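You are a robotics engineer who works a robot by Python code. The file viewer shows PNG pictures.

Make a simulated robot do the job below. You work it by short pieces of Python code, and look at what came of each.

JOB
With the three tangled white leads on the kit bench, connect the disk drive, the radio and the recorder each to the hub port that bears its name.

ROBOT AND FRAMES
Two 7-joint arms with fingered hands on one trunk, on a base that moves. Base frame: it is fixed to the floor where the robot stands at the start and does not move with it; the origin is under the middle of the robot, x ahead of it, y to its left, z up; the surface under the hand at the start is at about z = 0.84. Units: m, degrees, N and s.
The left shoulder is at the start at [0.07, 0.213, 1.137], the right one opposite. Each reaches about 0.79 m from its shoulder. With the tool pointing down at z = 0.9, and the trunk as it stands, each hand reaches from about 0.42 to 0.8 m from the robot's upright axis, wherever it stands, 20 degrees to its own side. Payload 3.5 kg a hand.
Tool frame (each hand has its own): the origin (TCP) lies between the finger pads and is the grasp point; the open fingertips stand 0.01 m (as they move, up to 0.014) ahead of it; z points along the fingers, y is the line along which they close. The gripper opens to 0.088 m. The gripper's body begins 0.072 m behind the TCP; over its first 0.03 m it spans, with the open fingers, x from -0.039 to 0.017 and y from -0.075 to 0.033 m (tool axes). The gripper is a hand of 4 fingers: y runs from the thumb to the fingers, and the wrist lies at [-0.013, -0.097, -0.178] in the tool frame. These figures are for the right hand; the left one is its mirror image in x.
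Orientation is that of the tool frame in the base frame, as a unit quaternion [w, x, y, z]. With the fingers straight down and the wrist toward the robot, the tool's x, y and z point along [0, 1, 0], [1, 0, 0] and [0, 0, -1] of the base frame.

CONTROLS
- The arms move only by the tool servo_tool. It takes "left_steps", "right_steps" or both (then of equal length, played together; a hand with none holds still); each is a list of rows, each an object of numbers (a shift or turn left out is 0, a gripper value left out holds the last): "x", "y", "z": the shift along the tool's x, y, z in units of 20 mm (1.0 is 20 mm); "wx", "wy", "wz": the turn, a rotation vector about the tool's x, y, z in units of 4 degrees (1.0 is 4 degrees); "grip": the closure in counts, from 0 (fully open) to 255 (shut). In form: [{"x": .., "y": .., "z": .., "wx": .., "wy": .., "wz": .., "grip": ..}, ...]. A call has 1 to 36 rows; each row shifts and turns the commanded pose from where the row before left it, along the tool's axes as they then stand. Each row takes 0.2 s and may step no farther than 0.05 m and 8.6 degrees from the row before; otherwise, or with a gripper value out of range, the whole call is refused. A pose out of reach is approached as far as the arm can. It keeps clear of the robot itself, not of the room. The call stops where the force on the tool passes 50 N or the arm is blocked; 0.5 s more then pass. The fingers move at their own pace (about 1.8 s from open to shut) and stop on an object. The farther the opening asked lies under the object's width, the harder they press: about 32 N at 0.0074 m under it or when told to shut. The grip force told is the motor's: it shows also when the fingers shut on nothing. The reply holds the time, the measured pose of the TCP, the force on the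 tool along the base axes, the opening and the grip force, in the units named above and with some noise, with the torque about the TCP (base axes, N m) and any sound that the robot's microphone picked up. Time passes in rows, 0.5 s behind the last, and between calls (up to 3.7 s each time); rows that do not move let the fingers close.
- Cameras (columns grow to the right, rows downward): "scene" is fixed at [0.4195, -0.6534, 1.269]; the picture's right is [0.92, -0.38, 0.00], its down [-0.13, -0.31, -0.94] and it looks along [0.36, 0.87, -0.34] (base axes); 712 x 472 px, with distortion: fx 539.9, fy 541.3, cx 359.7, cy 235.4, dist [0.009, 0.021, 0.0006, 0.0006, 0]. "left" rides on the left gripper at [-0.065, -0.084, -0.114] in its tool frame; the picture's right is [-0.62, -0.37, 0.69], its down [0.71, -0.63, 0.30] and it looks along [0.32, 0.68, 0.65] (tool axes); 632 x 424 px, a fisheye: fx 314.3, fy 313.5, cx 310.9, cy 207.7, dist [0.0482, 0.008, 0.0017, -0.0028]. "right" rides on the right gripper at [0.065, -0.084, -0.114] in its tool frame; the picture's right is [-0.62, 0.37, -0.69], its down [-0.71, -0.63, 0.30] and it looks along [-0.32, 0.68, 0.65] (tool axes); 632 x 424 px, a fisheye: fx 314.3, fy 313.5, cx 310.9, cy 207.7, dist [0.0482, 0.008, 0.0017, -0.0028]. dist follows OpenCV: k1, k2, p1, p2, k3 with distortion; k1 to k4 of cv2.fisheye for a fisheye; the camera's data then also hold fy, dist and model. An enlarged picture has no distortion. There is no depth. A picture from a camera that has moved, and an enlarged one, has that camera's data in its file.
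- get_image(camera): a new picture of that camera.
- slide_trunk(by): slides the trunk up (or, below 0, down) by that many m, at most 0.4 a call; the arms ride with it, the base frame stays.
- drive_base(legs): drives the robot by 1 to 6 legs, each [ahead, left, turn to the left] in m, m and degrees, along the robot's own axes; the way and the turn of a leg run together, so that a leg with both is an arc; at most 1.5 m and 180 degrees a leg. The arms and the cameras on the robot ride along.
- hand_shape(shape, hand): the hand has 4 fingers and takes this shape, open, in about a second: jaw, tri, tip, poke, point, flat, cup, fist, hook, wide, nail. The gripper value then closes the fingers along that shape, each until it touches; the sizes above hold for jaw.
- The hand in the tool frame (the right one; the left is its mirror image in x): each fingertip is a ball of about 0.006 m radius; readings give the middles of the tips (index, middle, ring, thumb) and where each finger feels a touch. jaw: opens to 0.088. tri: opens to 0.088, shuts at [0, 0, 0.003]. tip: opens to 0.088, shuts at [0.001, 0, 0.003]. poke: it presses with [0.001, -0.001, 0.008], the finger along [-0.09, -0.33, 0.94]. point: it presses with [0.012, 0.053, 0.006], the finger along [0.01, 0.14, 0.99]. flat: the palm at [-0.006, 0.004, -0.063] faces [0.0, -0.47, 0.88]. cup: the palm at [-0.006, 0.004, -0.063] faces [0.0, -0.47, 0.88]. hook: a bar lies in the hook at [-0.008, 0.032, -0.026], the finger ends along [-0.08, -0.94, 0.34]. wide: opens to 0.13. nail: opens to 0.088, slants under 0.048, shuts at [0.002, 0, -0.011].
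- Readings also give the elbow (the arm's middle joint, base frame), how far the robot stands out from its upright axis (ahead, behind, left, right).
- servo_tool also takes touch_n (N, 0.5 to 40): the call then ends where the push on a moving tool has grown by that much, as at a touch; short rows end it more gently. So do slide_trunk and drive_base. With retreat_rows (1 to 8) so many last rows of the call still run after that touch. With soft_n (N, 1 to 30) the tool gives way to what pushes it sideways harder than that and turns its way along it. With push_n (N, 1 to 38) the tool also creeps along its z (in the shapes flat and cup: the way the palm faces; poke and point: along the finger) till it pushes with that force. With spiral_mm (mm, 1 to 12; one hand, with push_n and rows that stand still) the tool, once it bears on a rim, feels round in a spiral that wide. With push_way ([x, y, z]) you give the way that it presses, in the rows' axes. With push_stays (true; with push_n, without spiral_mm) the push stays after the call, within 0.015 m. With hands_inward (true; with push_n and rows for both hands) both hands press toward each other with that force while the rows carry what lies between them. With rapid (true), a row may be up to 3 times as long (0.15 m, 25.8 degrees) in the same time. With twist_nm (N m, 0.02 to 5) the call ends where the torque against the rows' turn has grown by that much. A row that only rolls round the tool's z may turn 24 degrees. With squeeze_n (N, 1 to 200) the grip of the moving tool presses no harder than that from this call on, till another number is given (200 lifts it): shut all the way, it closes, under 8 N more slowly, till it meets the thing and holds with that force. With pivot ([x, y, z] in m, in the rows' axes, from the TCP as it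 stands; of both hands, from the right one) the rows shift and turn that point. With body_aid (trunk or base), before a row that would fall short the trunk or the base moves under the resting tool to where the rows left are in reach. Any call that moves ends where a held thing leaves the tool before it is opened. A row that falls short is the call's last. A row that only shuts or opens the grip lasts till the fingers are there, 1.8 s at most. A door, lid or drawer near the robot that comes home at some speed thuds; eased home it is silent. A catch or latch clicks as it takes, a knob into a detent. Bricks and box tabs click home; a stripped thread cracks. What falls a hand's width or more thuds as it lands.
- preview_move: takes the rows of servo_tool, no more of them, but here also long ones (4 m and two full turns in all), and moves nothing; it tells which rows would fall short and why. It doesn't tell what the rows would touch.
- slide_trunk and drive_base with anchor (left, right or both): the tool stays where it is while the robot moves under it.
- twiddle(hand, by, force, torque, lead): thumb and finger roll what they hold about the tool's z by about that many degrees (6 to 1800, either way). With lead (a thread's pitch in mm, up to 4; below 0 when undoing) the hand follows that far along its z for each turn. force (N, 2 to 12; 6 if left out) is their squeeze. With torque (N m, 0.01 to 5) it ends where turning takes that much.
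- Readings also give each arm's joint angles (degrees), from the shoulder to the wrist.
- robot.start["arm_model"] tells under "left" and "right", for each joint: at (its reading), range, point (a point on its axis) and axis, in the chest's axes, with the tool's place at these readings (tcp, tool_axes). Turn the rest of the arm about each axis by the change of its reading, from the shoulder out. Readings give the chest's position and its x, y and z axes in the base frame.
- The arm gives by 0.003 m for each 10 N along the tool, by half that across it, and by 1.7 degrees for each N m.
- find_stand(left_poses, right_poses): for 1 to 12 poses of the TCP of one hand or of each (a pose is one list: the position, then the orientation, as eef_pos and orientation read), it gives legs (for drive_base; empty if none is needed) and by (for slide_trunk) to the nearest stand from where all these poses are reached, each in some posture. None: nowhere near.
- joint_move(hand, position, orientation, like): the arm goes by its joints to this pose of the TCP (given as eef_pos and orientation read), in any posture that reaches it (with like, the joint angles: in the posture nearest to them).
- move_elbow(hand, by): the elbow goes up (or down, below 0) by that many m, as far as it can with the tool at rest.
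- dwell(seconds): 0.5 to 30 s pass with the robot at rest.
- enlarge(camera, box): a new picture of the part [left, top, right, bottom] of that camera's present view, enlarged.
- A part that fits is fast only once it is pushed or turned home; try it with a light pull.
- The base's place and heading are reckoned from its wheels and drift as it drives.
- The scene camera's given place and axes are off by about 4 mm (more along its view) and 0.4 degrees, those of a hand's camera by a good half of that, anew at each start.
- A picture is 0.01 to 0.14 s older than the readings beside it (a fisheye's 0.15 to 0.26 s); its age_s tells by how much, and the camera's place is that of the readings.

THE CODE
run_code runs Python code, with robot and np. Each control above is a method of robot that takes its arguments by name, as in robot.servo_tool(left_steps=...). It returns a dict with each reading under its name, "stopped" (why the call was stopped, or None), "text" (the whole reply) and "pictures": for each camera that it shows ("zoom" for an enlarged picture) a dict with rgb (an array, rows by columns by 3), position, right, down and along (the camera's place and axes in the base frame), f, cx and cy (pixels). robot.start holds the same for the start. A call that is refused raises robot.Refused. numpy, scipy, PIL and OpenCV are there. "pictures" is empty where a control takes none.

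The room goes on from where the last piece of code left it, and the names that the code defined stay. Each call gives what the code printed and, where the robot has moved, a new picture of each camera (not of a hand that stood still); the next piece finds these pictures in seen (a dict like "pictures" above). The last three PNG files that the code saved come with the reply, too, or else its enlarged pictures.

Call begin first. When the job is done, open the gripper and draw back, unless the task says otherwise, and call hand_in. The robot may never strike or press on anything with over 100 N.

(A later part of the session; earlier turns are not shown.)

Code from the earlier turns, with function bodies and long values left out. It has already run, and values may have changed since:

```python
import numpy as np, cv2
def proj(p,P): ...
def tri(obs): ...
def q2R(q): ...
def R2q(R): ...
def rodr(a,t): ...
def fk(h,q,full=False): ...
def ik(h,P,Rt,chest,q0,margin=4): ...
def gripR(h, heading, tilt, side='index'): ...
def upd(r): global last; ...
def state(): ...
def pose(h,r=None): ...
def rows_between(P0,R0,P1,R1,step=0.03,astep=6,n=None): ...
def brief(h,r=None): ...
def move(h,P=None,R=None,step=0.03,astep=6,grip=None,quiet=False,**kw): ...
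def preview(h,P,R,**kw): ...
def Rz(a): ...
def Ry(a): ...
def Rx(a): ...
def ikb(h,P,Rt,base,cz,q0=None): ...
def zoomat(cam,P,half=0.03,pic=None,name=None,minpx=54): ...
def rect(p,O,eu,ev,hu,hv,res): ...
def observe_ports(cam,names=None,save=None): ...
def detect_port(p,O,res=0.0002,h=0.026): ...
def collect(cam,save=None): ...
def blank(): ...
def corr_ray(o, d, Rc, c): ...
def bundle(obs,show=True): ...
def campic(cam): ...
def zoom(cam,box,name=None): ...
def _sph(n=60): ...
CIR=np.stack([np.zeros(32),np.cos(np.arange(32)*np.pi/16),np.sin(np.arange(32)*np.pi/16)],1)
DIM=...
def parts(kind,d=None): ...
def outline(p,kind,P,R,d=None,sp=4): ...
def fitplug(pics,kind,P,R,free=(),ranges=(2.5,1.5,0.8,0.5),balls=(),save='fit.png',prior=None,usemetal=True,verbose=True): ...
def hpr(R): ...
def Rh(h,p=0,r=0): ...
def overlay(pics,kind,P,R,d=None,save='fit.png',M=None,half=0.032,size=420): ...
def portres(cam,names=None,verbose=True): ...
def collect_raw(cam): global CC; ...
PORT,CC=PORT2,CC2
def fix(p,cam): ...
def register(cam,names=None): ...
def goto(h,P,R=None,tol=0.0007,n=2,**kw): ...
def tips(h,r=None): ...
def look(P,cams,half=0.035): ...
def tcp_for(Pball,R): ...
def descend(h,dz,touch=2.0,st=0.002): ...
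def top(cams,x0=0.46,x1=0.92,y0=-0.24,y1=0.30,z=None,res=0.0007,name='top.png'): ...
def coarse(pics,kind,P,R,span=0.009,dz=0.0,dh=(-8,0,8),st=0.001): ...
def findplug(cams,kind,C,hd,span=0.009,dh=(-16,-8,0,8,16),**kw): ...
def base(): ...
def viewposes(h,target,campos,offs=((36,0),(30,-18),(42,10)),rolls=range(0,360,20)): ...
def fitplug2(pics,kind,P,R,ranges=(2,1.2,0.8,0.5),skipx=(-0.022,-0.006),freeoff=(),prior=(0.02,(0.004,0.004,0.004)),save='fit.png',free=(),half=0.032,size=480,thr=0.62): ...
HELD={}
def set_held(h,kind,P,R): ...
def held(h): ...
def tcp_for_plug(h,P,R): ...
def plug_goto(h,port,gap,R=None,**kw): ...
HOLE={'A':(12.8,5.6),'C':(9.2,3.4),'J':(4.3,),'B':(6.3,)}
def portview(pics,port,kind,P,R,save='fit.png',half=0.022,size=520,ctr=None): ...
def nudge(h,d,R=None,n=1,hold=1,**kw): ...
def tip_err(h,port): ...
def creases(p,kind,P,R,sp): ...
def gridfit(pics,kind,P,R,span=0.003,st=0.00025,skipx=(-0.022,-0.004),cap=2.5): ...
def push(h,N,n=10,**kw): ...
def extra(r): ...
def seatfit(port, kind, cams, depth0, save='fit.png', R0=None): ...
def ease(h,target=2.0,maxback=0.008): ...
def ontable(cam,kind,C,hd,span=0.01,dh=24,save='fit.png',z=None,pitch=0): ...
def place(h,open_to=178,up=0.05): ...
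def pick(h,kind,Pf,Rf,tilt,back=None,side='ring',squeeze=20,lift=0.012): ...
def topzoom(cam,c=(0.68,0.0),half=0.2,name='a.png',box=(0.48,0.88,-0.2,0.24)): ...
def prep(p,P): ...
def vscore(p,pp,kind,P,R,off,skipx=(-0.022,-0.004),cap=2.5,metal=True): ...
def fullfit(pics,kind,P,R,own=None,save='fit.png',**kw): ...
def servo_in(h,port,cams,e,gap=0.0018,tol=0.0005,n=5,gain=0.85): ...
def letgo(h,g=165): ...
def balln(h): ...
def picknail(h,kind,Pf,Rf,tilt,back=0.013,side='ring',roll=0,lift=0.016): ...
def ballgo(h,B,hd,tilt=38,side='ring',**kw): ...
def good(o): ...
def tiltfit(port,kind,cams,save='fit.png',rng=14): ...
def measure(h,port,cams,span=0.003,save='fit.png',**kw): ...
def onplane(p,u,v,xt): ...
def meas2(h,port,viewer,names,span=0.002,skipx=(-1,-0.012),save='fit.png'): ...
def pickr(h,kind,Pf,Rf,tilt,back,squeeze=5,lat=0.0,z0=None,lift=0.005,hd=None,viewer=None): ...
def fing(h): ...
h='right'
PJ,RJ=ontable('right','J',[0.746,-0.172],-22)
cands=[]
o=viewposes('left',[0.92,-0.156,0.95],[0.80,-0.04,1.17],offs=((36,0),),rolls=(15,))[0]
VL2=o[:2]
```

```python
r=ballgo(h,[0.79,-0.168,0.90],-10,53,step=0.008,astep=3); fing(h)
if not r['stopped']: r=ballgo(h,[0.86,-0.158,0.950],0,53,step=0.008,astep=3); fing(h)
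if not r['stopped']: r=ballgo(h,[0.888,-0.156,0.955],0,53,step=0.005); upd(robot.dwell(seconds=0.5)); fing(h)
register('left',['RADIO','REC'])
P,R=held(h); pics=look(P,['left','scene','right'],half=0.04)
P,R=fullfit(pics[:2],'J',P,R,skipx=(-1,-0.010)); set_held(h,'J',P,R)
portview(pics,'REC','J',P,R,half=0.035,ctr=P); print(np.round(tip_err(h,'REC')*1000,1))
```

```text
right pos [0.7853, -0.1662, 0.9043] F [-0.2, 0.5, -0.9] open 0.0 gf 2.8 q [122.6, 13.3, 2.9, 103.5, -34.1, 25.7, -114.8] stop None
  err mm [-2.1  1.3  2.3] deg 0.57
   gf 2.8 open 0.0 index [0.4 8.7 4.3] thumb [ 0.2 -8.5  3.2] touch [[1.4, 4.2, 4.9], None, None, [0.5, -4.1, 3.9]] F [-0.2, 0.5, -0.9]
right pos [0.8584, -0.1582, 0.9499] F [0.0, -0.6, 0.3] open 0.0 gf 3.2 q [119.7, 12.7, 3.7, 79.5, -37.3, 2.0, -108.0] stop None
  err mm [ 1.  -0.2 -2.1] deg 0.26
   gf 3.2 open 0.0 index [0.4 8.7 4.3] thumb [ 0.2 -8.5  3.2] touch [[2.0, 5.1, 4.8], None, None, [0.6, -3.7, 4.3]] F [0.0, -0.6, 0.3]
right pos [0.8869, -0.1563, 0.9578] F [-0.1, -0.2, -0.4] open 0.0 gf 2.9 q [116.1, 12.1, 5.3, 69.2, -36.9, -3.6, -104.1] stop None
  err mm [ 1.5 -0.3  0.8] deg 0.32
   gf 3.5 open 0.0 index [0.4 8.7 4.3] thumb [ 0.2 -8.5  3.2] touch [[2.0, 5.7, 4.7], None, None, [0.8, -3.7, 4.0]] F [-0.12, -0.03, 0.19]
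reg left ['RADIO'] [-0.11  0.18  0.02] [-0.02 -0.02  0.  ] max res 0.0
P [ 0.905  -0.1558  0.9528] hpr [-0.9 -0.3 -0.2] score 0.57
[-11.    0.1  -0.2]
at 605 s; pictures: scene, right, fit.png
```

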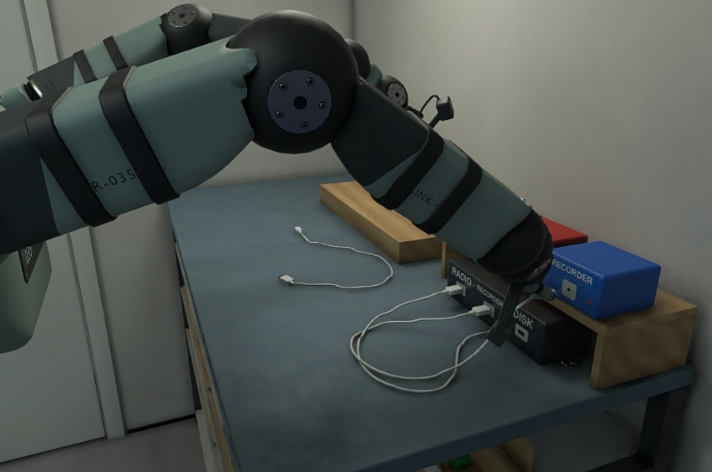

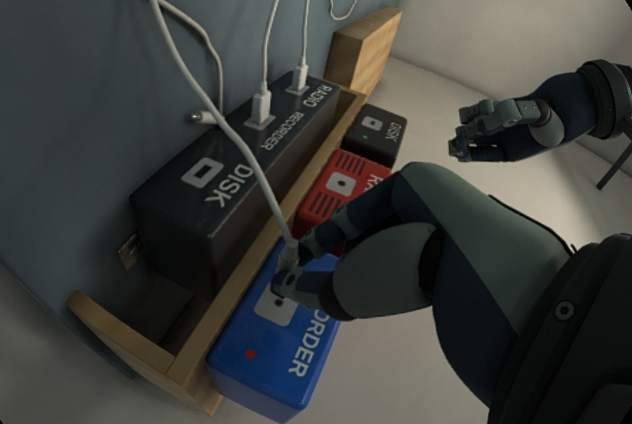

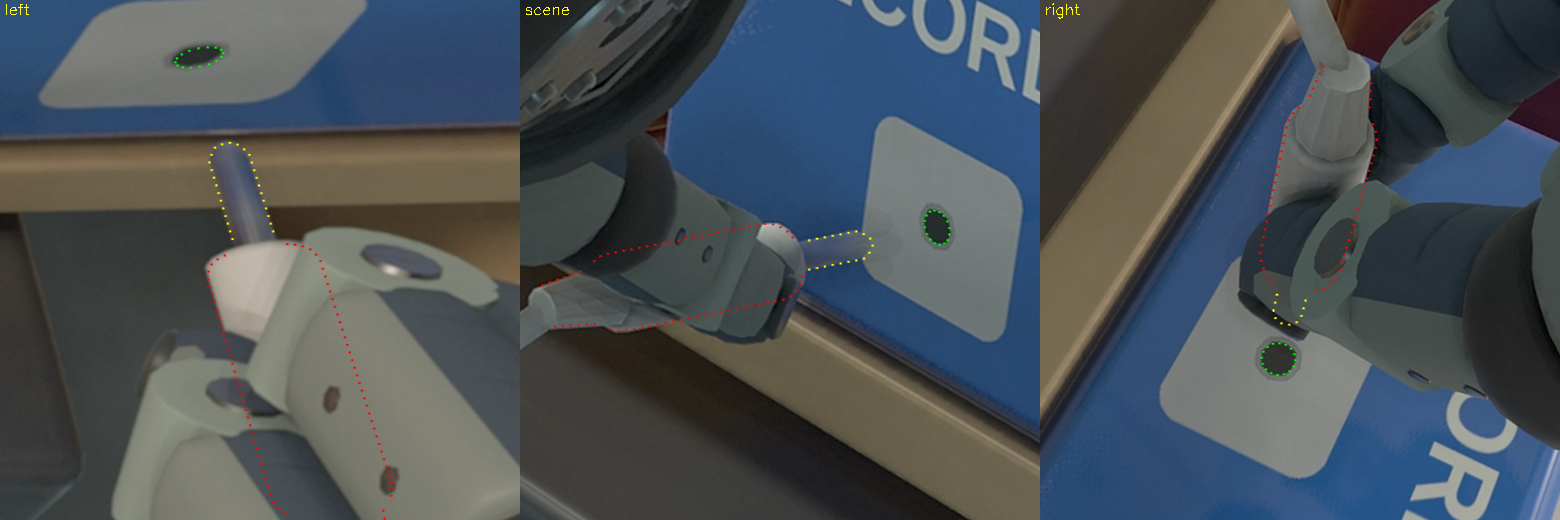

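```python
plug_goto(h,'REC',0.004,step=0.003,n=0); upd(robot.dwell(seconds=0.5)); fing(h)
e=meas2(h,'REC','left',['RADIO','REC'],skipx=(-1,-0.006))
```

```text
right pos [0.8928, -0.1569, 0.9557] F [-0.3, 0.3, 0.1] open 0.0 gf 2.6 q [114.4, 12.3, 5.6, 66.2, -37.7, -5.3, -104.0] stop None
  err mm [-1.1  0.1 -2.3] deg 0.4
   gf 3.0 open 0.0 index [0.4 8.7 4.3] thumb [ 1.4 -7.7  2.8] touch [[1.5, 4.6, 5.6], None, None, [1.6, -2.6, 4.1]] F [-0.13, -0.33, 0.0]
reg left ['RADIO', 'REC'] [-0.66  0.22 -1.96] [-0.04  0.08 -0.1 ] max res 0.13
  tip err mm [-6.18 -1.93 -1.16] hpr [-0.1 -0.  -0.2] score 0.46
at 606 s; pictures: scene, right, fit.png
```

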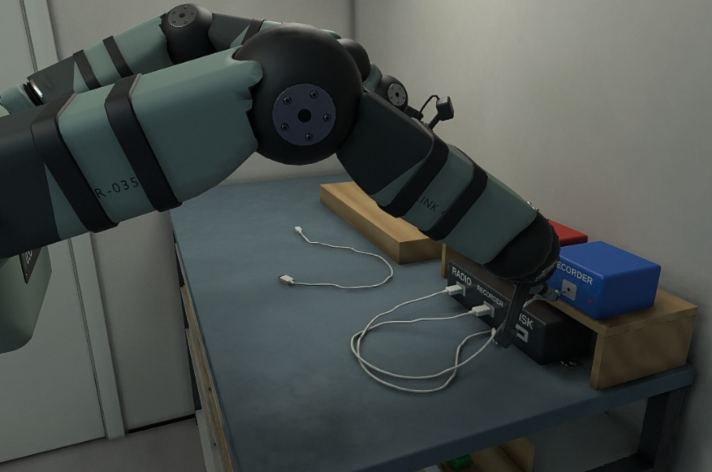

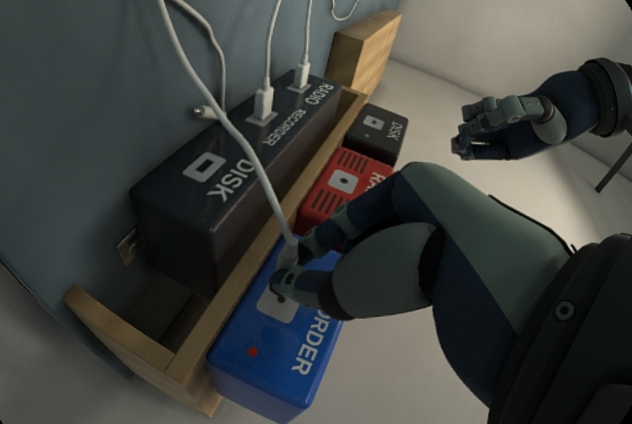

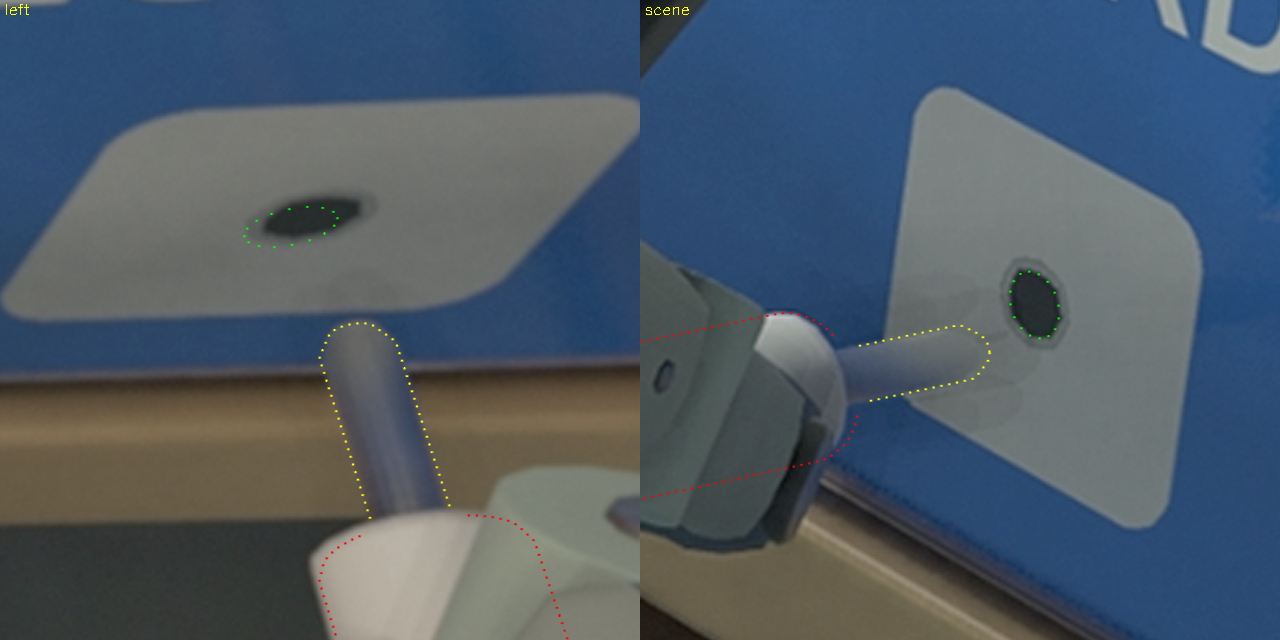

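```python
def holeshift(p,port,kind):
    O=PORT[port]; g=cv2.GaussianBlur(p['rgb'].astype(np.float32).mean(2),(0,0),1.0)
    c=proj(p,O)[0]; sc=p['f']/np.linalg.norm(O-p['position'])/1000
    hs=HOLE[kind]
    if len(hs)==1:
        pin=np.vstack([CIR*hs[0]/2*k for k in (0.3,0.6,0.85)]); pout=np.vstack([CIR*(hs[0]/2+k) for k in (0.35,0.8)])
    else:
        t=np.linspace(-1,1,9); ring=lambda m:np.array([[0,a*(hs[0]/2+m),s*(hs[1]/2+m)] for a in t for s in (-1,1)]+[[0,s*(hs[0]/2+m),a*(hs[1]/2+m)] for a in t[::2] for s in (-1,1)])
        pin=np.vstack([ring(-0.3),ring(-0.7)]); pout=np.vstack([ring(0.35),ring(0.8)])
    qi=proj(p,O+pin/1000); qo=proj(p,O+pout/1000)
    gr=np.arange(-2.5,2.51,0.06)*sc; D=np.array(np.meshgrid(gr,gr)).reshape(2,-1).T
    smp=lambda q:cv2.remap(g,(q[None,:,0]+D[:,None,0]).astype(np.float32),(q[None,:,1]+D[:,None,1]).astype(np.float32),cv2.INTER_LINEAR).mean(1)
    s=smp(qo)-smp(qi); j=s>s.max()*0.985; d=D[j].mean(0)
    return d,d/sc,s.max()
SH={}
def meas3(h,port,cams,span=0.0025,skipx=(-1,-0.006),save='fit.png',fresh=True,**kw):
    k=HELD[h][0]; P,R=held(h)
    pics=look(PORT[port]-[0.008,0,0],cams,half=0.04); out=[]
    for p in pics:
        d,dm,s=holeshift(p,port,k); print('   ',p['cam'],'hole shift mm',np.round(dm,2),'contrast',round(float(s)))
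        out.append(dict(p,cx=p['cx']+d[0],cy=p['cy']+d[1]) if (fresh and p['cam']!='scene') else p)
    pics=out
    P,s=gridfit(pics,k,P,R,span=span,skipx=skipx,**kw); P,s=gridfit(pics,k,P,R,span=0.0004,st=0.0001,skipx=skipx,**kw); set_held(h,k,P,R)
    if save: portview(pics,port,k,P,R,save=save,size=640)
    e=tip_err(h,port); print('  tip err mm',np.round(e*1000,2),'hpr',np.round(hpr(R),1),'score',round(s,2)); return e
print(HOLE)
e=meas3(h,'REC',['left','scene'])
```

```text
{'A': (12.8, 5.6), 'C': (9.2, 3.4), 'J': (4.3,), 'B': (6.3,)}
    left hole shift mm [ 1.48 -0.65] contrast 38
    scene hole shift mm [ 0.03 -0.12] contrast 41
  tip err mm [-6.18 -1.03 -1.66] hpr [-0.1 -0.  -0.2] score 0.51
at 606 s; pictures: fit.png
```

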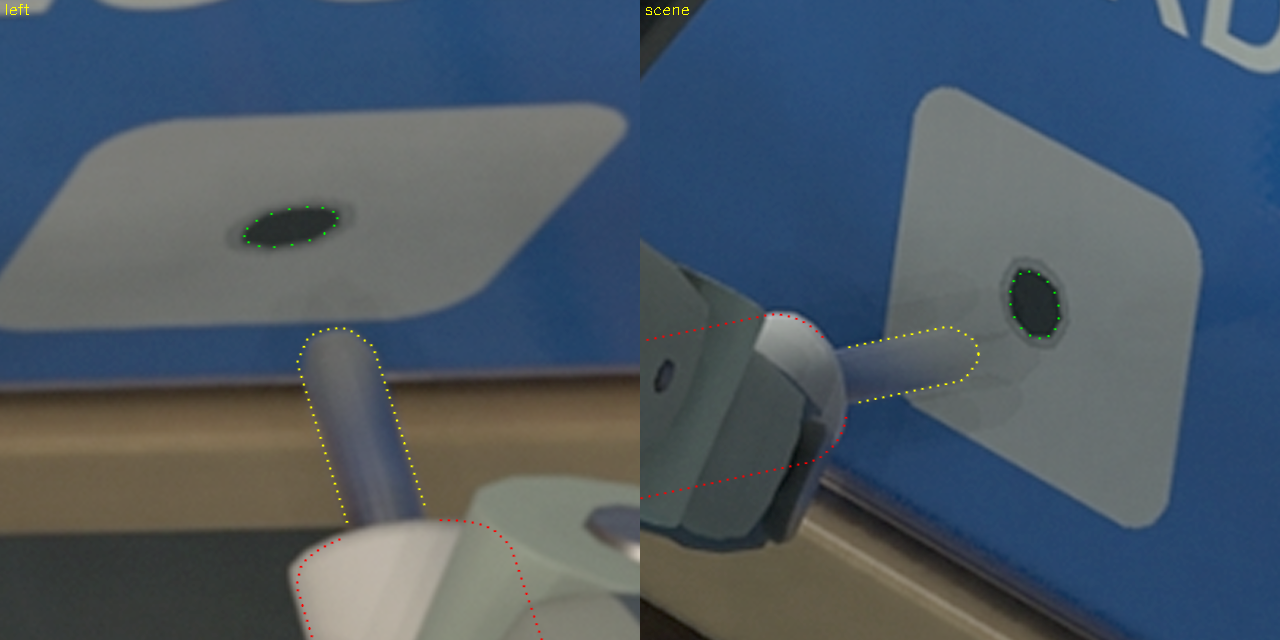

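```python
for i in range(5):
    if max(abs(e[1]),abs(e[2]))<0.0004 and e[0]>-0.0038: break
    nudge(h,[np.clip((-0.0028-e[0])*0.6,-0.001,0.002),-e[1]*0.8,-e[2]*0.8],hold=2); upd(robot.dwell(seconds=0.6))
    e=meas3(h,'REC',['left','scene']); fing(h)
```

```text
moved mm [2.3 2.  1. ] asked [2.  0.8 1.3] F [1.0, 0.4, 0.0] chest z 1.1384 
    left hole shift mm [ 1.54 -0.63] contrast 33
    scene hole shift mm [ 0.06 -0.06] contrast 39
  tip err mm [-3.58  0.13 -0.21] hpr [-0.  -0.  -0.4] score 0.42
   gf 3.1 open 0.0 index [0.4 8.7 4.3] thumb [-0.1 -6.9  3.3] touch [[1.8, 5.2, 4.7], None, None, [1.3, -4.3, 3.9]] F [-0.14, -0.21, -0.29]
at 608 s; pictures: scene, fit.png
```

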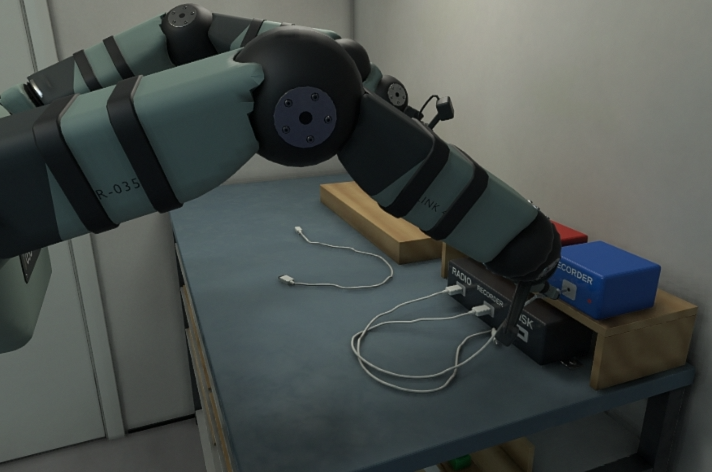

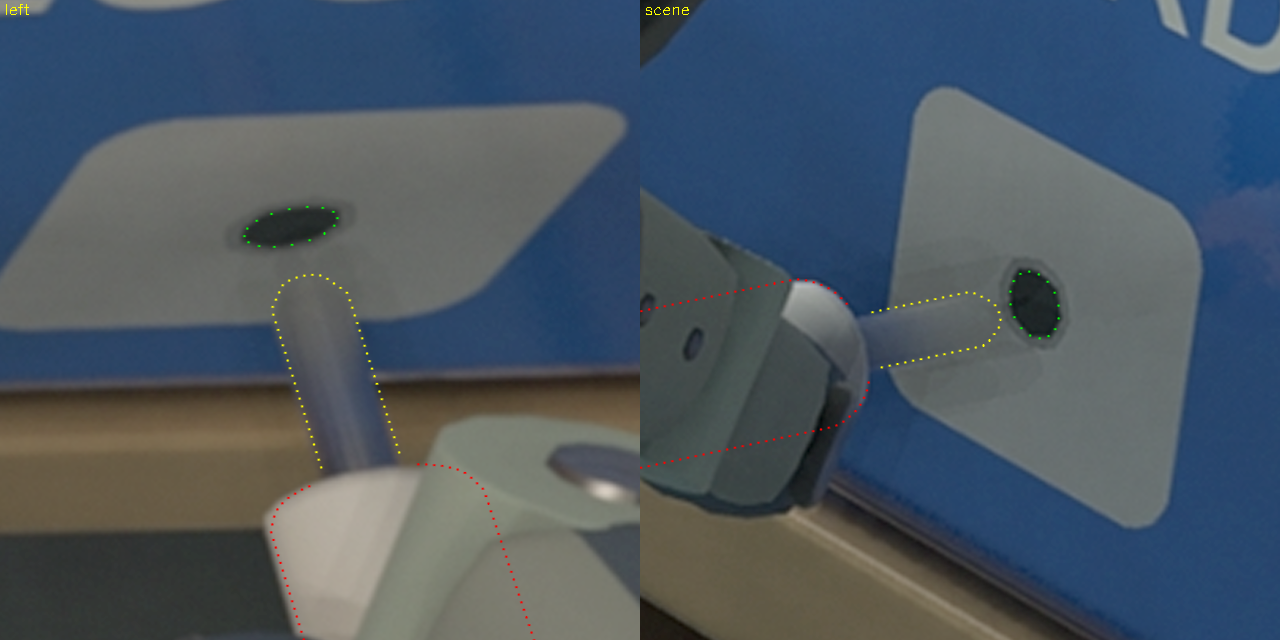

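```python
def depth(h,port,cams,save='fit.png',span=0.0025,skipx=(-1,-0.006)):
    k=HELD[h][0]; P,R=held(h)
    pics=look(PORT[port]-[0.008,0,0],cams,half=0.04)
    pics=[dict(p,cx=p['cx']+SH[p['cam']][0],cy=p['cy']+SH[p['cam']][1]) if p['cam'] in SH else p for p in pics]
    P,s=gridfit(pics,k,P,R,span=span,skipx=skipx,metal=False); P,s=gridfit(pics,k,P,R,span=0.0004,st=0.0001,skipx=skipx,metal=False); set_held(h,k,P,R)
    portview(pics,port,k,P,R,save=save,size=640); print('  face - port mm',np.round((P-PORT[port])*1000,2),'pin in',round((P[0]-PORT[port][0])*1000+DIM[k]['Lm'],1),'score',round(s,2))
SH['left']=holeshift(look(PORT['REC']-[0.008,0,0],['left'],half=0.04)[0],'REC','J')[0]
nudge(h,[0.014,0,0],n=14,touch_n=1.5); upd(robot.dwell(seconds=0.6)); fing(h); extra(last)
depth(h,'REC',['left','scene'])
```

```text
moved mm [ 6.8 -0.6  0.9] asked [14.  0.  0.] F [0.0, 0.5, -0.2] chest z 1.1384 stopped in row 9 (right hand): the force on the tool changed by as much as was asked; the commanded pose now lies on the row's line, as far along as the tool got
   gf 3.0 open 0.0001 index [0.4 8.7 4.3] thumb [-0.1 -6.9  3.3] touch [[2.8, 4.6, 5.1], None, None, [1.1, -4.9, 3.7]] F [-0.6, -0.1, -0.11]
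Traceback (most recent call last):
  File "code158", line 9, in <module>
    depth(h,'REC',['left','scene'])
    ~~~~~^^^^^^^^^^^^^^^^^^^^^^^^^^
  File "code158", line 5, in depth
    P,s=gridfit(pics,k,P,R,span=span,skipx=skipx,metal=False); P,s=gridfit(pics,k,P,R,span=0.0004,st=0.0001,skipx=skipx,metal=False); set_held(h,k,P,R)
        ~~~~~~~^^^^^^^^^^^^^^^^^^^^^^^^^^^^^^^^^^^^^^^^^^^^^^
TypeError: gridfit() got an unexpected keyword argument 'metal'
at 610 s; pictures: scene, right, 1326_zoom.png, 1330_zoom.png, 1332_zoom.png
```

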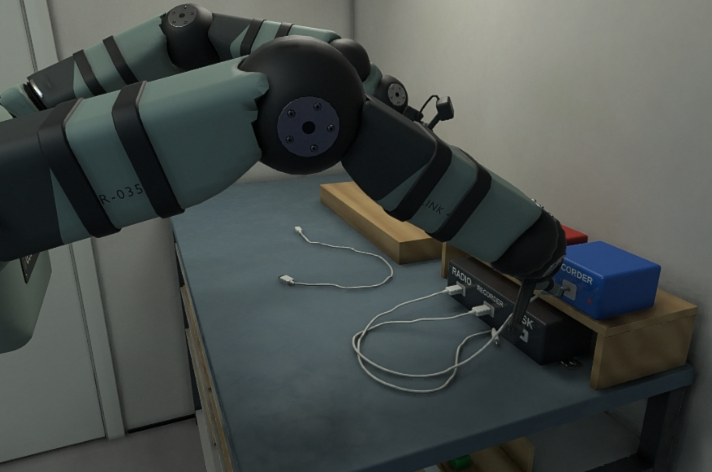

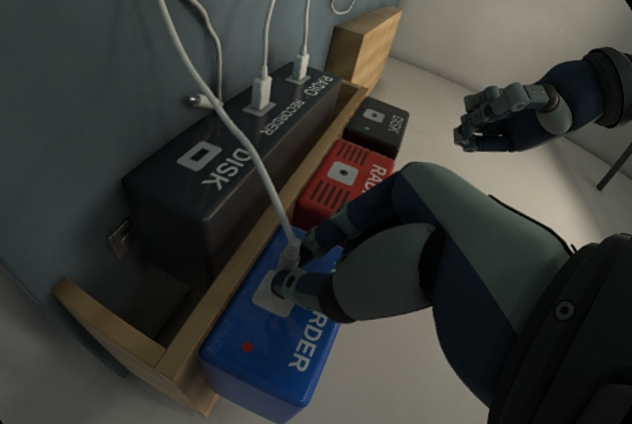

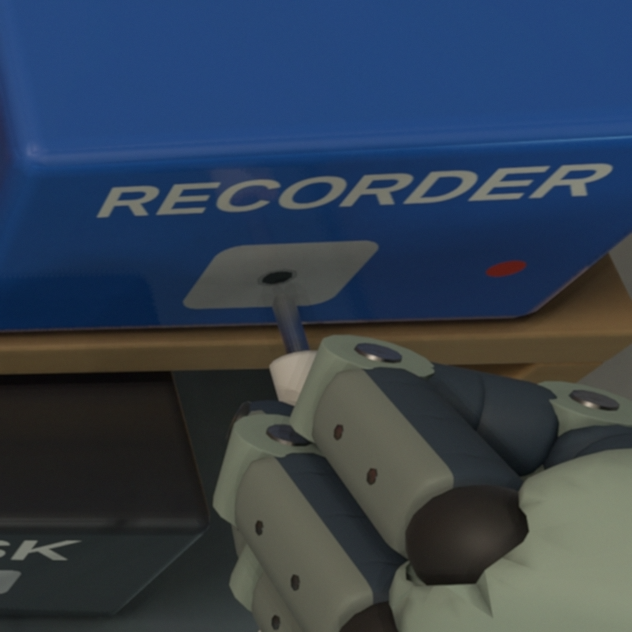

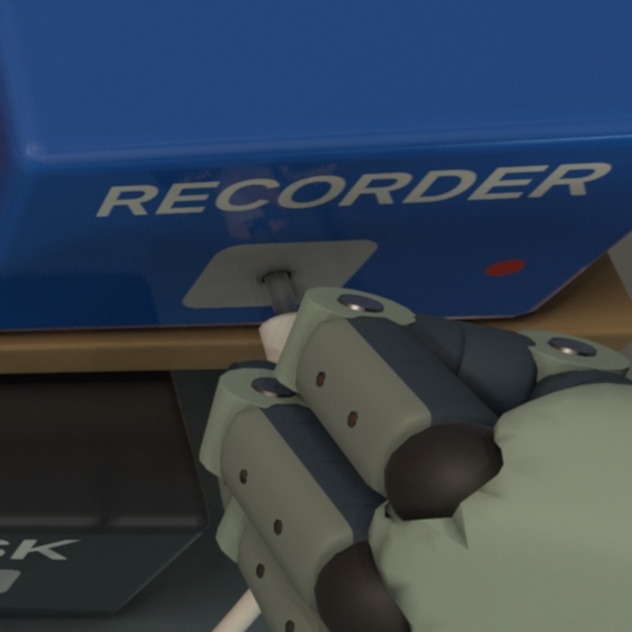

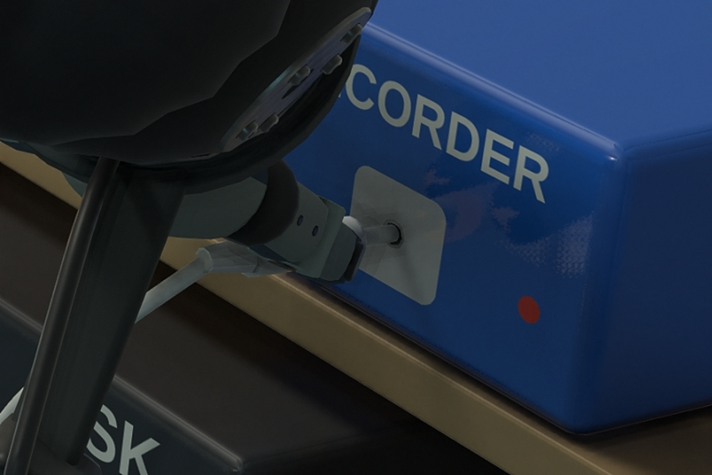

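```python
def depth(h,port,cams,save='fit.png',span=0.002,skipx=(-1,-0.006)):
    k=HELD[h][0]; P,R=held(h)
    pics=look(PORT[port]-[0.008,0,0],cams,half=0.04)
    pics=[dict(p,cx=p['cx']+SH[p['cam']][0],cy=p['cy']+SH[p['cam']][1]) if p['cam'] in SH else p for p in pics]
    pp=[prep(p,P) for p in pics]
    for sp,st in ((span,0.00025),(0.0003,0.0001)):
        g=np.arange(-sp,sp+1e-9,st); D=np.array(np.meshgrid(g,g,g,indexing='ij')).reshape(3,-1).T
        t=sum(vscore(p,q,k,P,R,proj(p,P+D)-proj(p,P),metal=False,skipx=skipx) for p,q in zip(pics,pp)); j=int(np.argmax(t)); P=P+D[j]
    set_held(h,k,P,R)
    portview(pics,port,k,P,R,save=save,size=640); print('  face - port mm',np.round((P-PORT[port])*1000,2),'pin in',round((P[0]-PORT[port][0])*1000+DIM[k]['Lm'],1),'score',round(float(t[j])/len(pics),2))
depth(h,'REC',['left','scene'])
```

```text
  face - port mm [-10.53   0.98   1.9 ] pin in 2.8 score 0.31
at 610 s; pictures: fit.png
```

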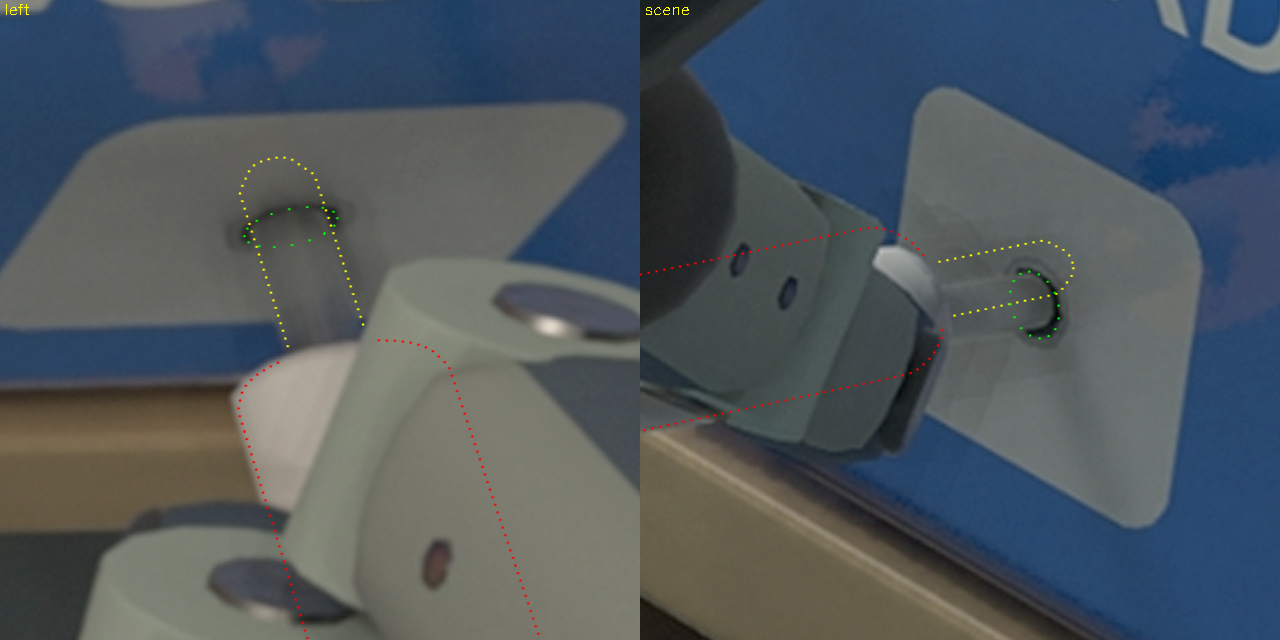

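```python
def depth(h,port,cams,save='fit.png',skipx=(-1,-0.006),k=None,show=('scene',),lat=0.0008):
    k=k or HELD[h][0]; O=PORT[port]; R=np.eye(3)
    pics=look(O-[0.008,0,0],list(cams)+list(show),half=0.04)
    pics=[dict(p,cx=p['cx']+SH[p['cam']][0],cy=p['cy']+SH[p['cam']][1]) if p['cam'] in SH else p for p in pics]
    P=O-[0.006,0,0]; use=[p for p in pics if p['cam'] in cams]; pp=[prep(p,P) for p in use]
    D=np.array([[x,y,0] for x in np.arange(-0.008,0.007,0.0001) for y in np.arange(-lat,lat+1e-9,0.0002)])
    t=sum(vscore(p,q,k,P,R,proj(p,P+D)-proj(p,P),metal=False,skipx=skipx) for p,q in zip(use,pp)); j=int(np.argmax(t)); P=P+D[j]
    portview(pics,port,k,P,R,save=save,size=640); print('  face - port mm',np.round((P-O)*1000,2),'pin in',round((P[0]-O[0])*1000+DIM[k]['Lm'],1),'score',round(float(t[j])/len(use),2)); return P
depth(h,'REC',['left'],save='fit0.png')
nudge(h,[0.008,0,0],n=10,touch_n=3); upd(robot.dwell(seconds=0.6)); fing(h); extra(last)
depth(h,'REC',['left'])
```

```text
face - port mm [-9.7  0.4  0. ] pin in 3.6 score 0.35
  moved mm [1.6 1.3 1.7] asked [8. 0. 0.] F [-0.9, -0.2, -0.9] chest z 1.1384 stopped in row 6 (right hand): the force on the tool changed by as much as was asked; the commanded pose now lies on the row's line, as far along as the tool got
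   gf 3.6 open 0.0002 index [1.5 8.6 3.8] thumb [-0.1 -6.9  3.3] touch [[1.3, 5.1, 4.6], None, None, [1.0, -3.6, 4.7]] F [-1.16, -0.29, -0.34]
  face - port mm [-7.6 -0.4  0. ] pin in 5.7 score 0.27
at 613 s; pictures: scene, fit0.png, fit.png
```

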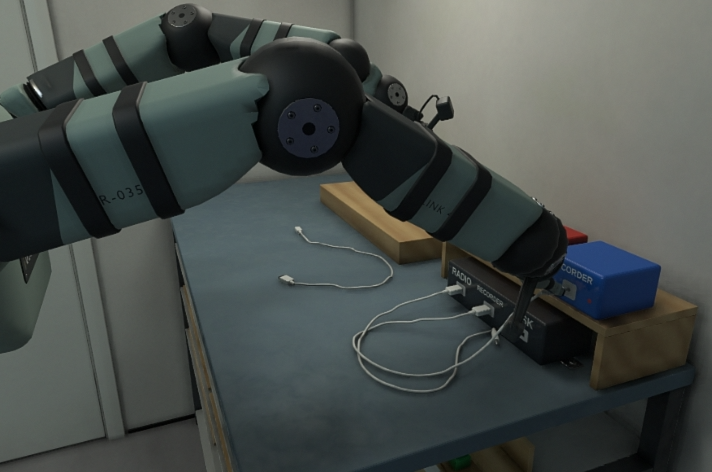

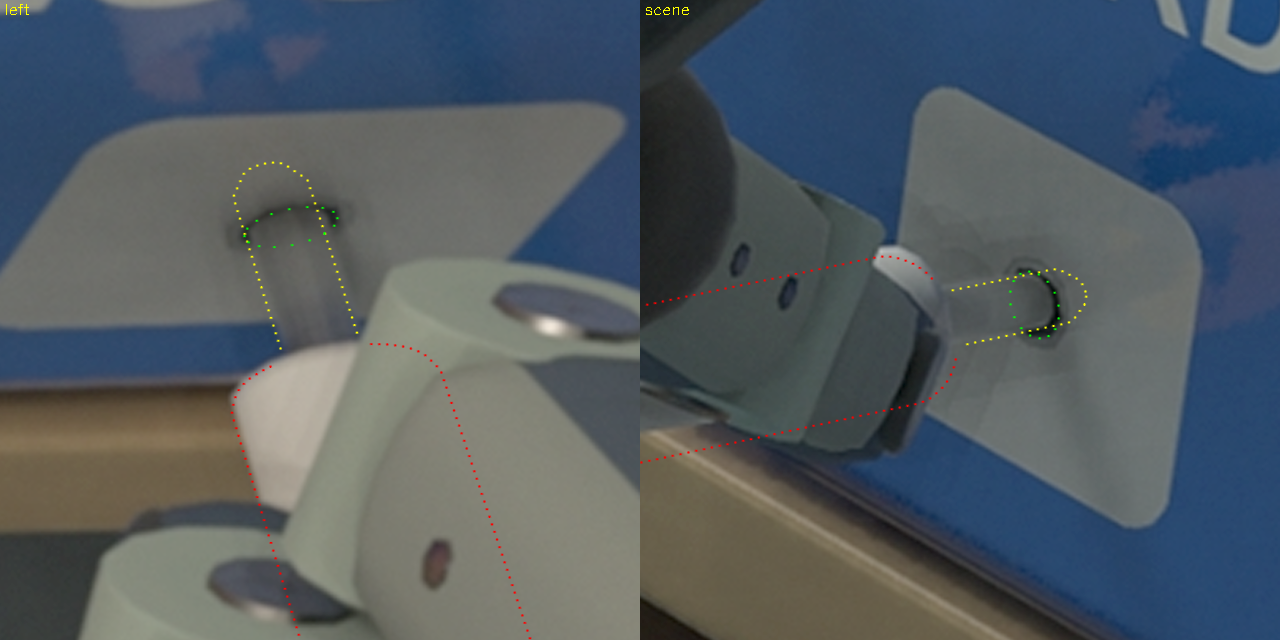

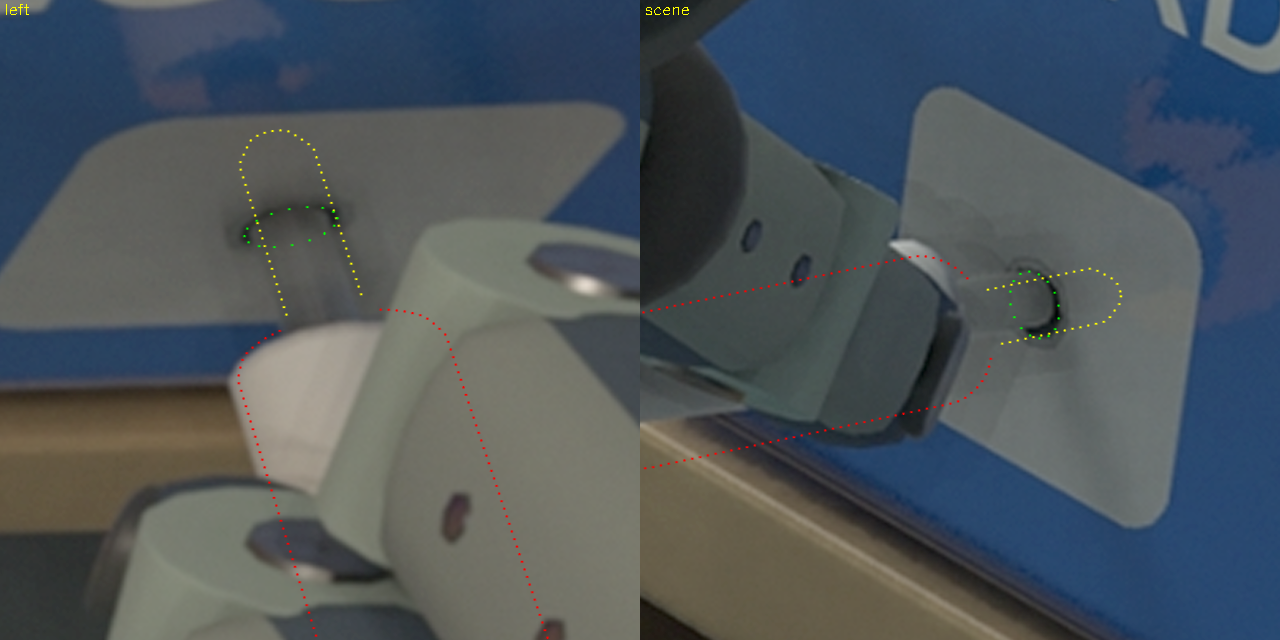

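```python
nudge(h,[0,0,-0.001],hold=1)
push(h,3.5,n=10); fing(h)
depth(h,'REC',['left'])
```

```text
moved mm [ 1.2 -1.4 -1.8] asked [ 0.  0. -1.] F [-2.6, -0.5, -0.1] chest z 1.1384 
  moved mm [-1.2 -0.5 -0.1]
right pos [0.9031, -0.156, 0.9582] F [-4.9, 0.5, 0.5] open 0.0006 gf 4.8 q [112.0, 11.9, 6.6, 60.6, -37.4, -7.9, -102.0] stop None
   gf 4.8 open 0.0006 index [1.5 8.5 3.8] thumb [ 1.8 -6.4  2.6] touch [[2.1, 5.0, 4.8], None, None, [2.3, -2.6, 3.8]] F [-3.21, 0.28, 0.13]
  face - port mm [-8.3  0.8  0. ] pin in 5.0 score 0.26
at 616 s; pictures: scene, fit.png
```

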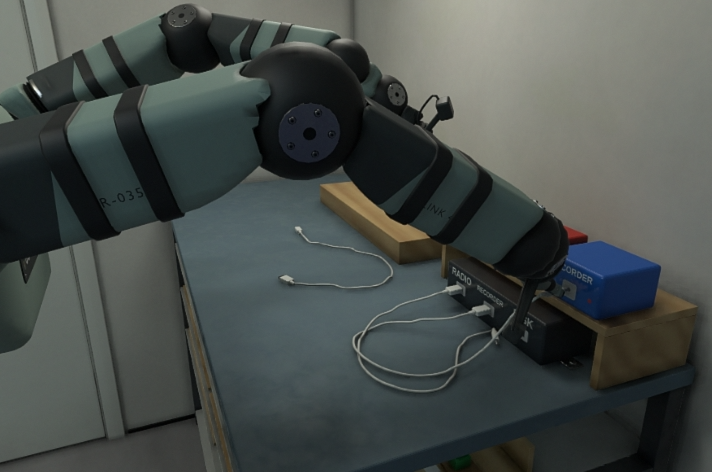

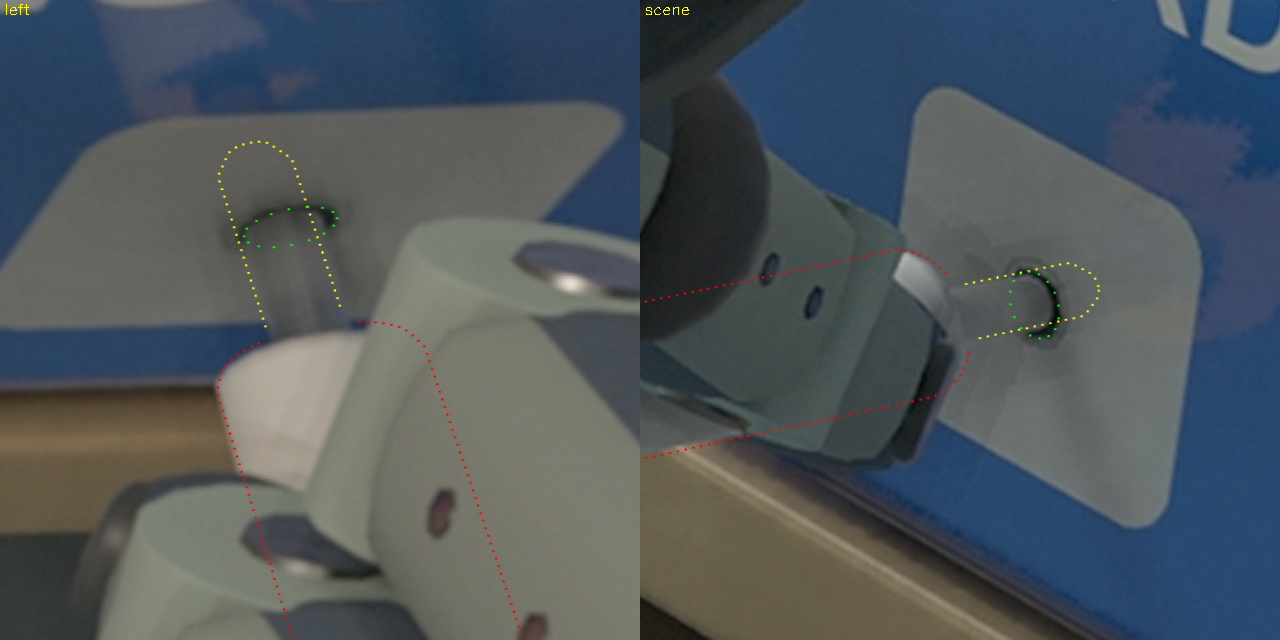

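```python
for i in range(2):
    nudge(h,[-0.0013,0,0],n=2,hold=1); upd(robot.dwell(seconds=1.0)); fing(h)
    depth(h,'REC',['left'],save='fit%d.png'%i)
    if last['right_mean force'][0]>0.6: break
```

```text
moved mm [0.  0.5 1. ] asked [-1.3  0.   0. ] F [-2.7, -0.8, 0.3] chest z 1.1384 
   gf 3.1 open 0.0018 index [1.8 9.1 4.2] thumb [-0.5 -7.9  3.6] touch [[1.4, 5.0, 4.0], None, None, [1.6, -4.3, 3.9]] F [-1.78, -0.21, -0.05]
  face - port mm [-8.   0.6  0. ] pin in 5.3 score 0.35
  moved mm [ 0.  -0.4 -1.5] asked [-1.3  0.   0. ] F [0.3, -0.8, 0.2] chest z 1.1384 
   gf 2.6 open 0.0024 index [1.8 9.1 4.2] thumb [-0.5 -7.9  3.6] touch [[2.2, 5.1, 4.0], None, None, [0.4, -3.5, 3.4]] F [0.06, -0.24, 0.02]
  face - port mm [-9.3  0.6  0. ] pin in 4.0 score 0.36
at 620 s; pictures: scene, fit0.png, fit1.png
```

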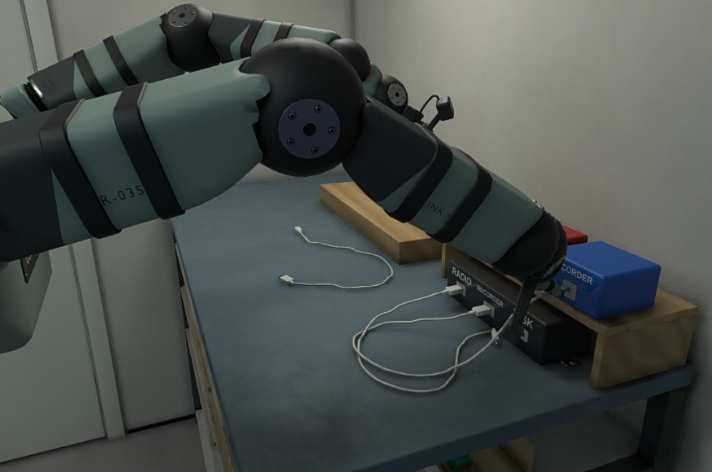

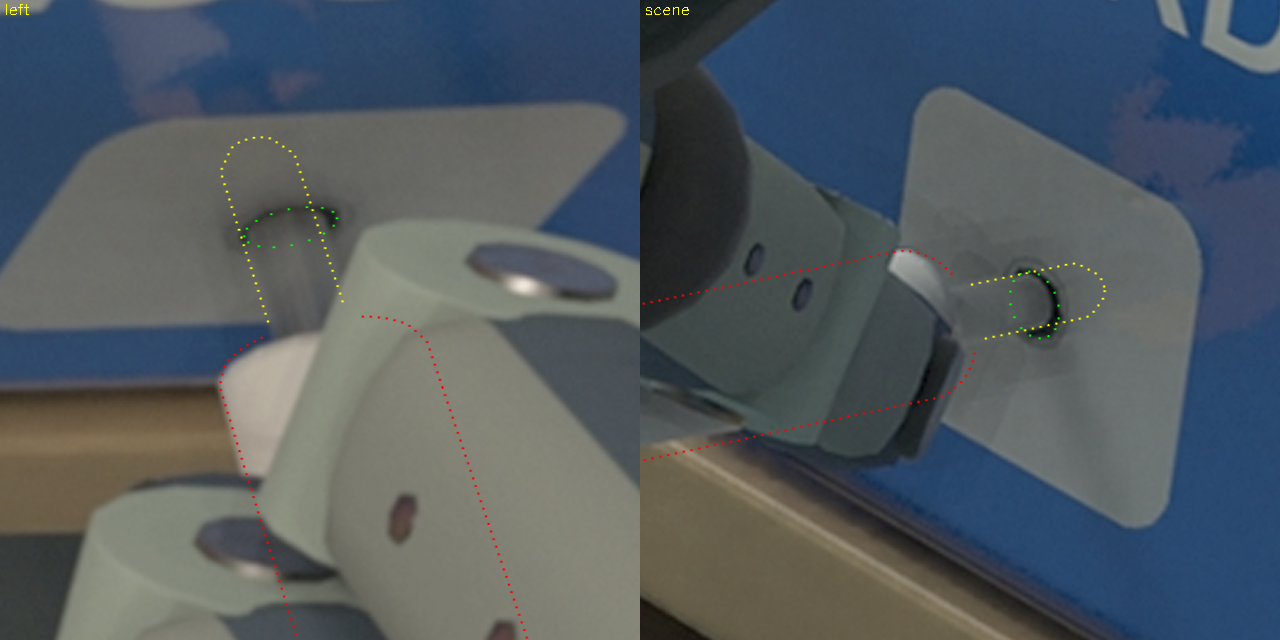

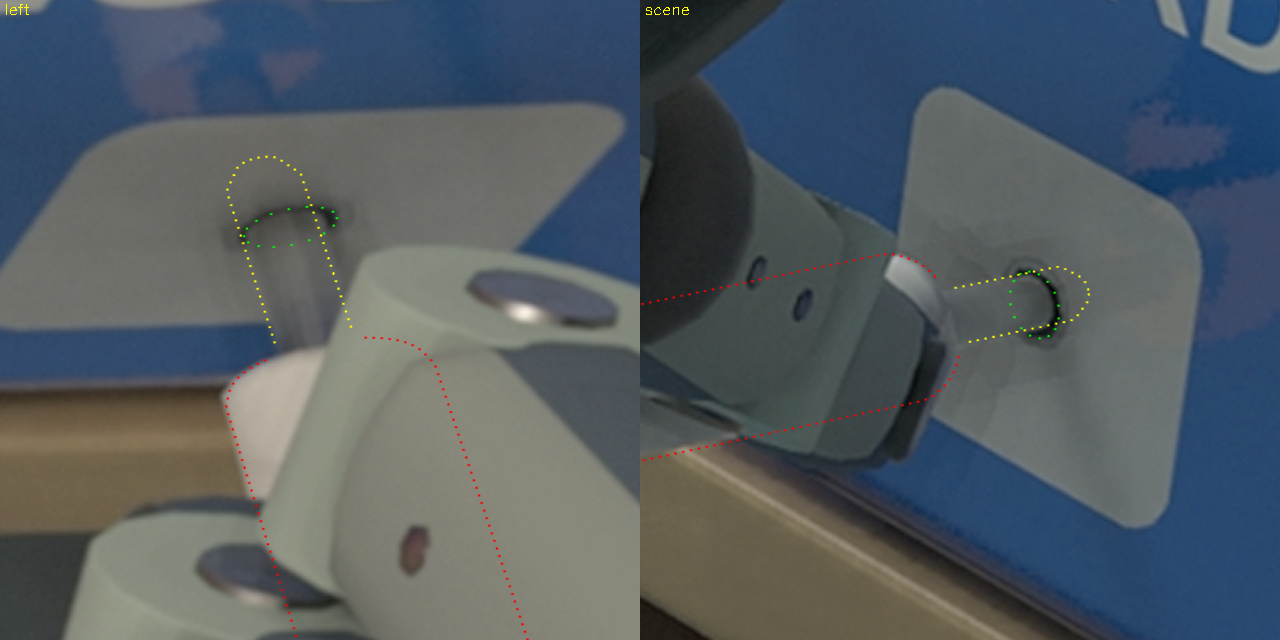

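```python
P,R=pose('left'); move('left',P+[-0.05,0.12,0.02],step=0.02); extra(last)
upd(robot.hand_shape(shape='poke',hand='left')); upd(robot.dwell(seconds=0.6)); print(last['left_fingertips'],last['left_opening']); fing('right')
P,R=pose('left'); C=P-R[:,2]*0.04
hp=look(C,['right'],half=0.085); hq=look(P-R[:,2]*0.02,['left'],half=0.05)
```

```text
left pos [0.8014, 0.1037, 1.0427] F [-0.2, 1.2, 0.2] open 0.0206 gf 0.0 q [130.9, 25.7, 48.2, 88.6, 42.5, -8.0, 19.4] stop None
  err mm [ 1.  -0.3 -1.2] deg 0.14
[[-0.0022, 0.0005, 0.0024], [0.008, -0.0027, -0.0403], [0.0211, -0.0063, -0.046], [-0.0058, -0.0031, -0.0352]] 0.0
   gf 3.3 open 0.0002 index [1.8 9.1 4.2] thumb [ 0.4 -7.6  2.8] touch [[1.8, 5.8, 5.2], None, None, [2.7, -3.6, 4.6]] F [-0.79, -0.34, 0.02]
at 624 s; pictures: scene, left, 1373_zoom.png, 1375_zoom.png
```

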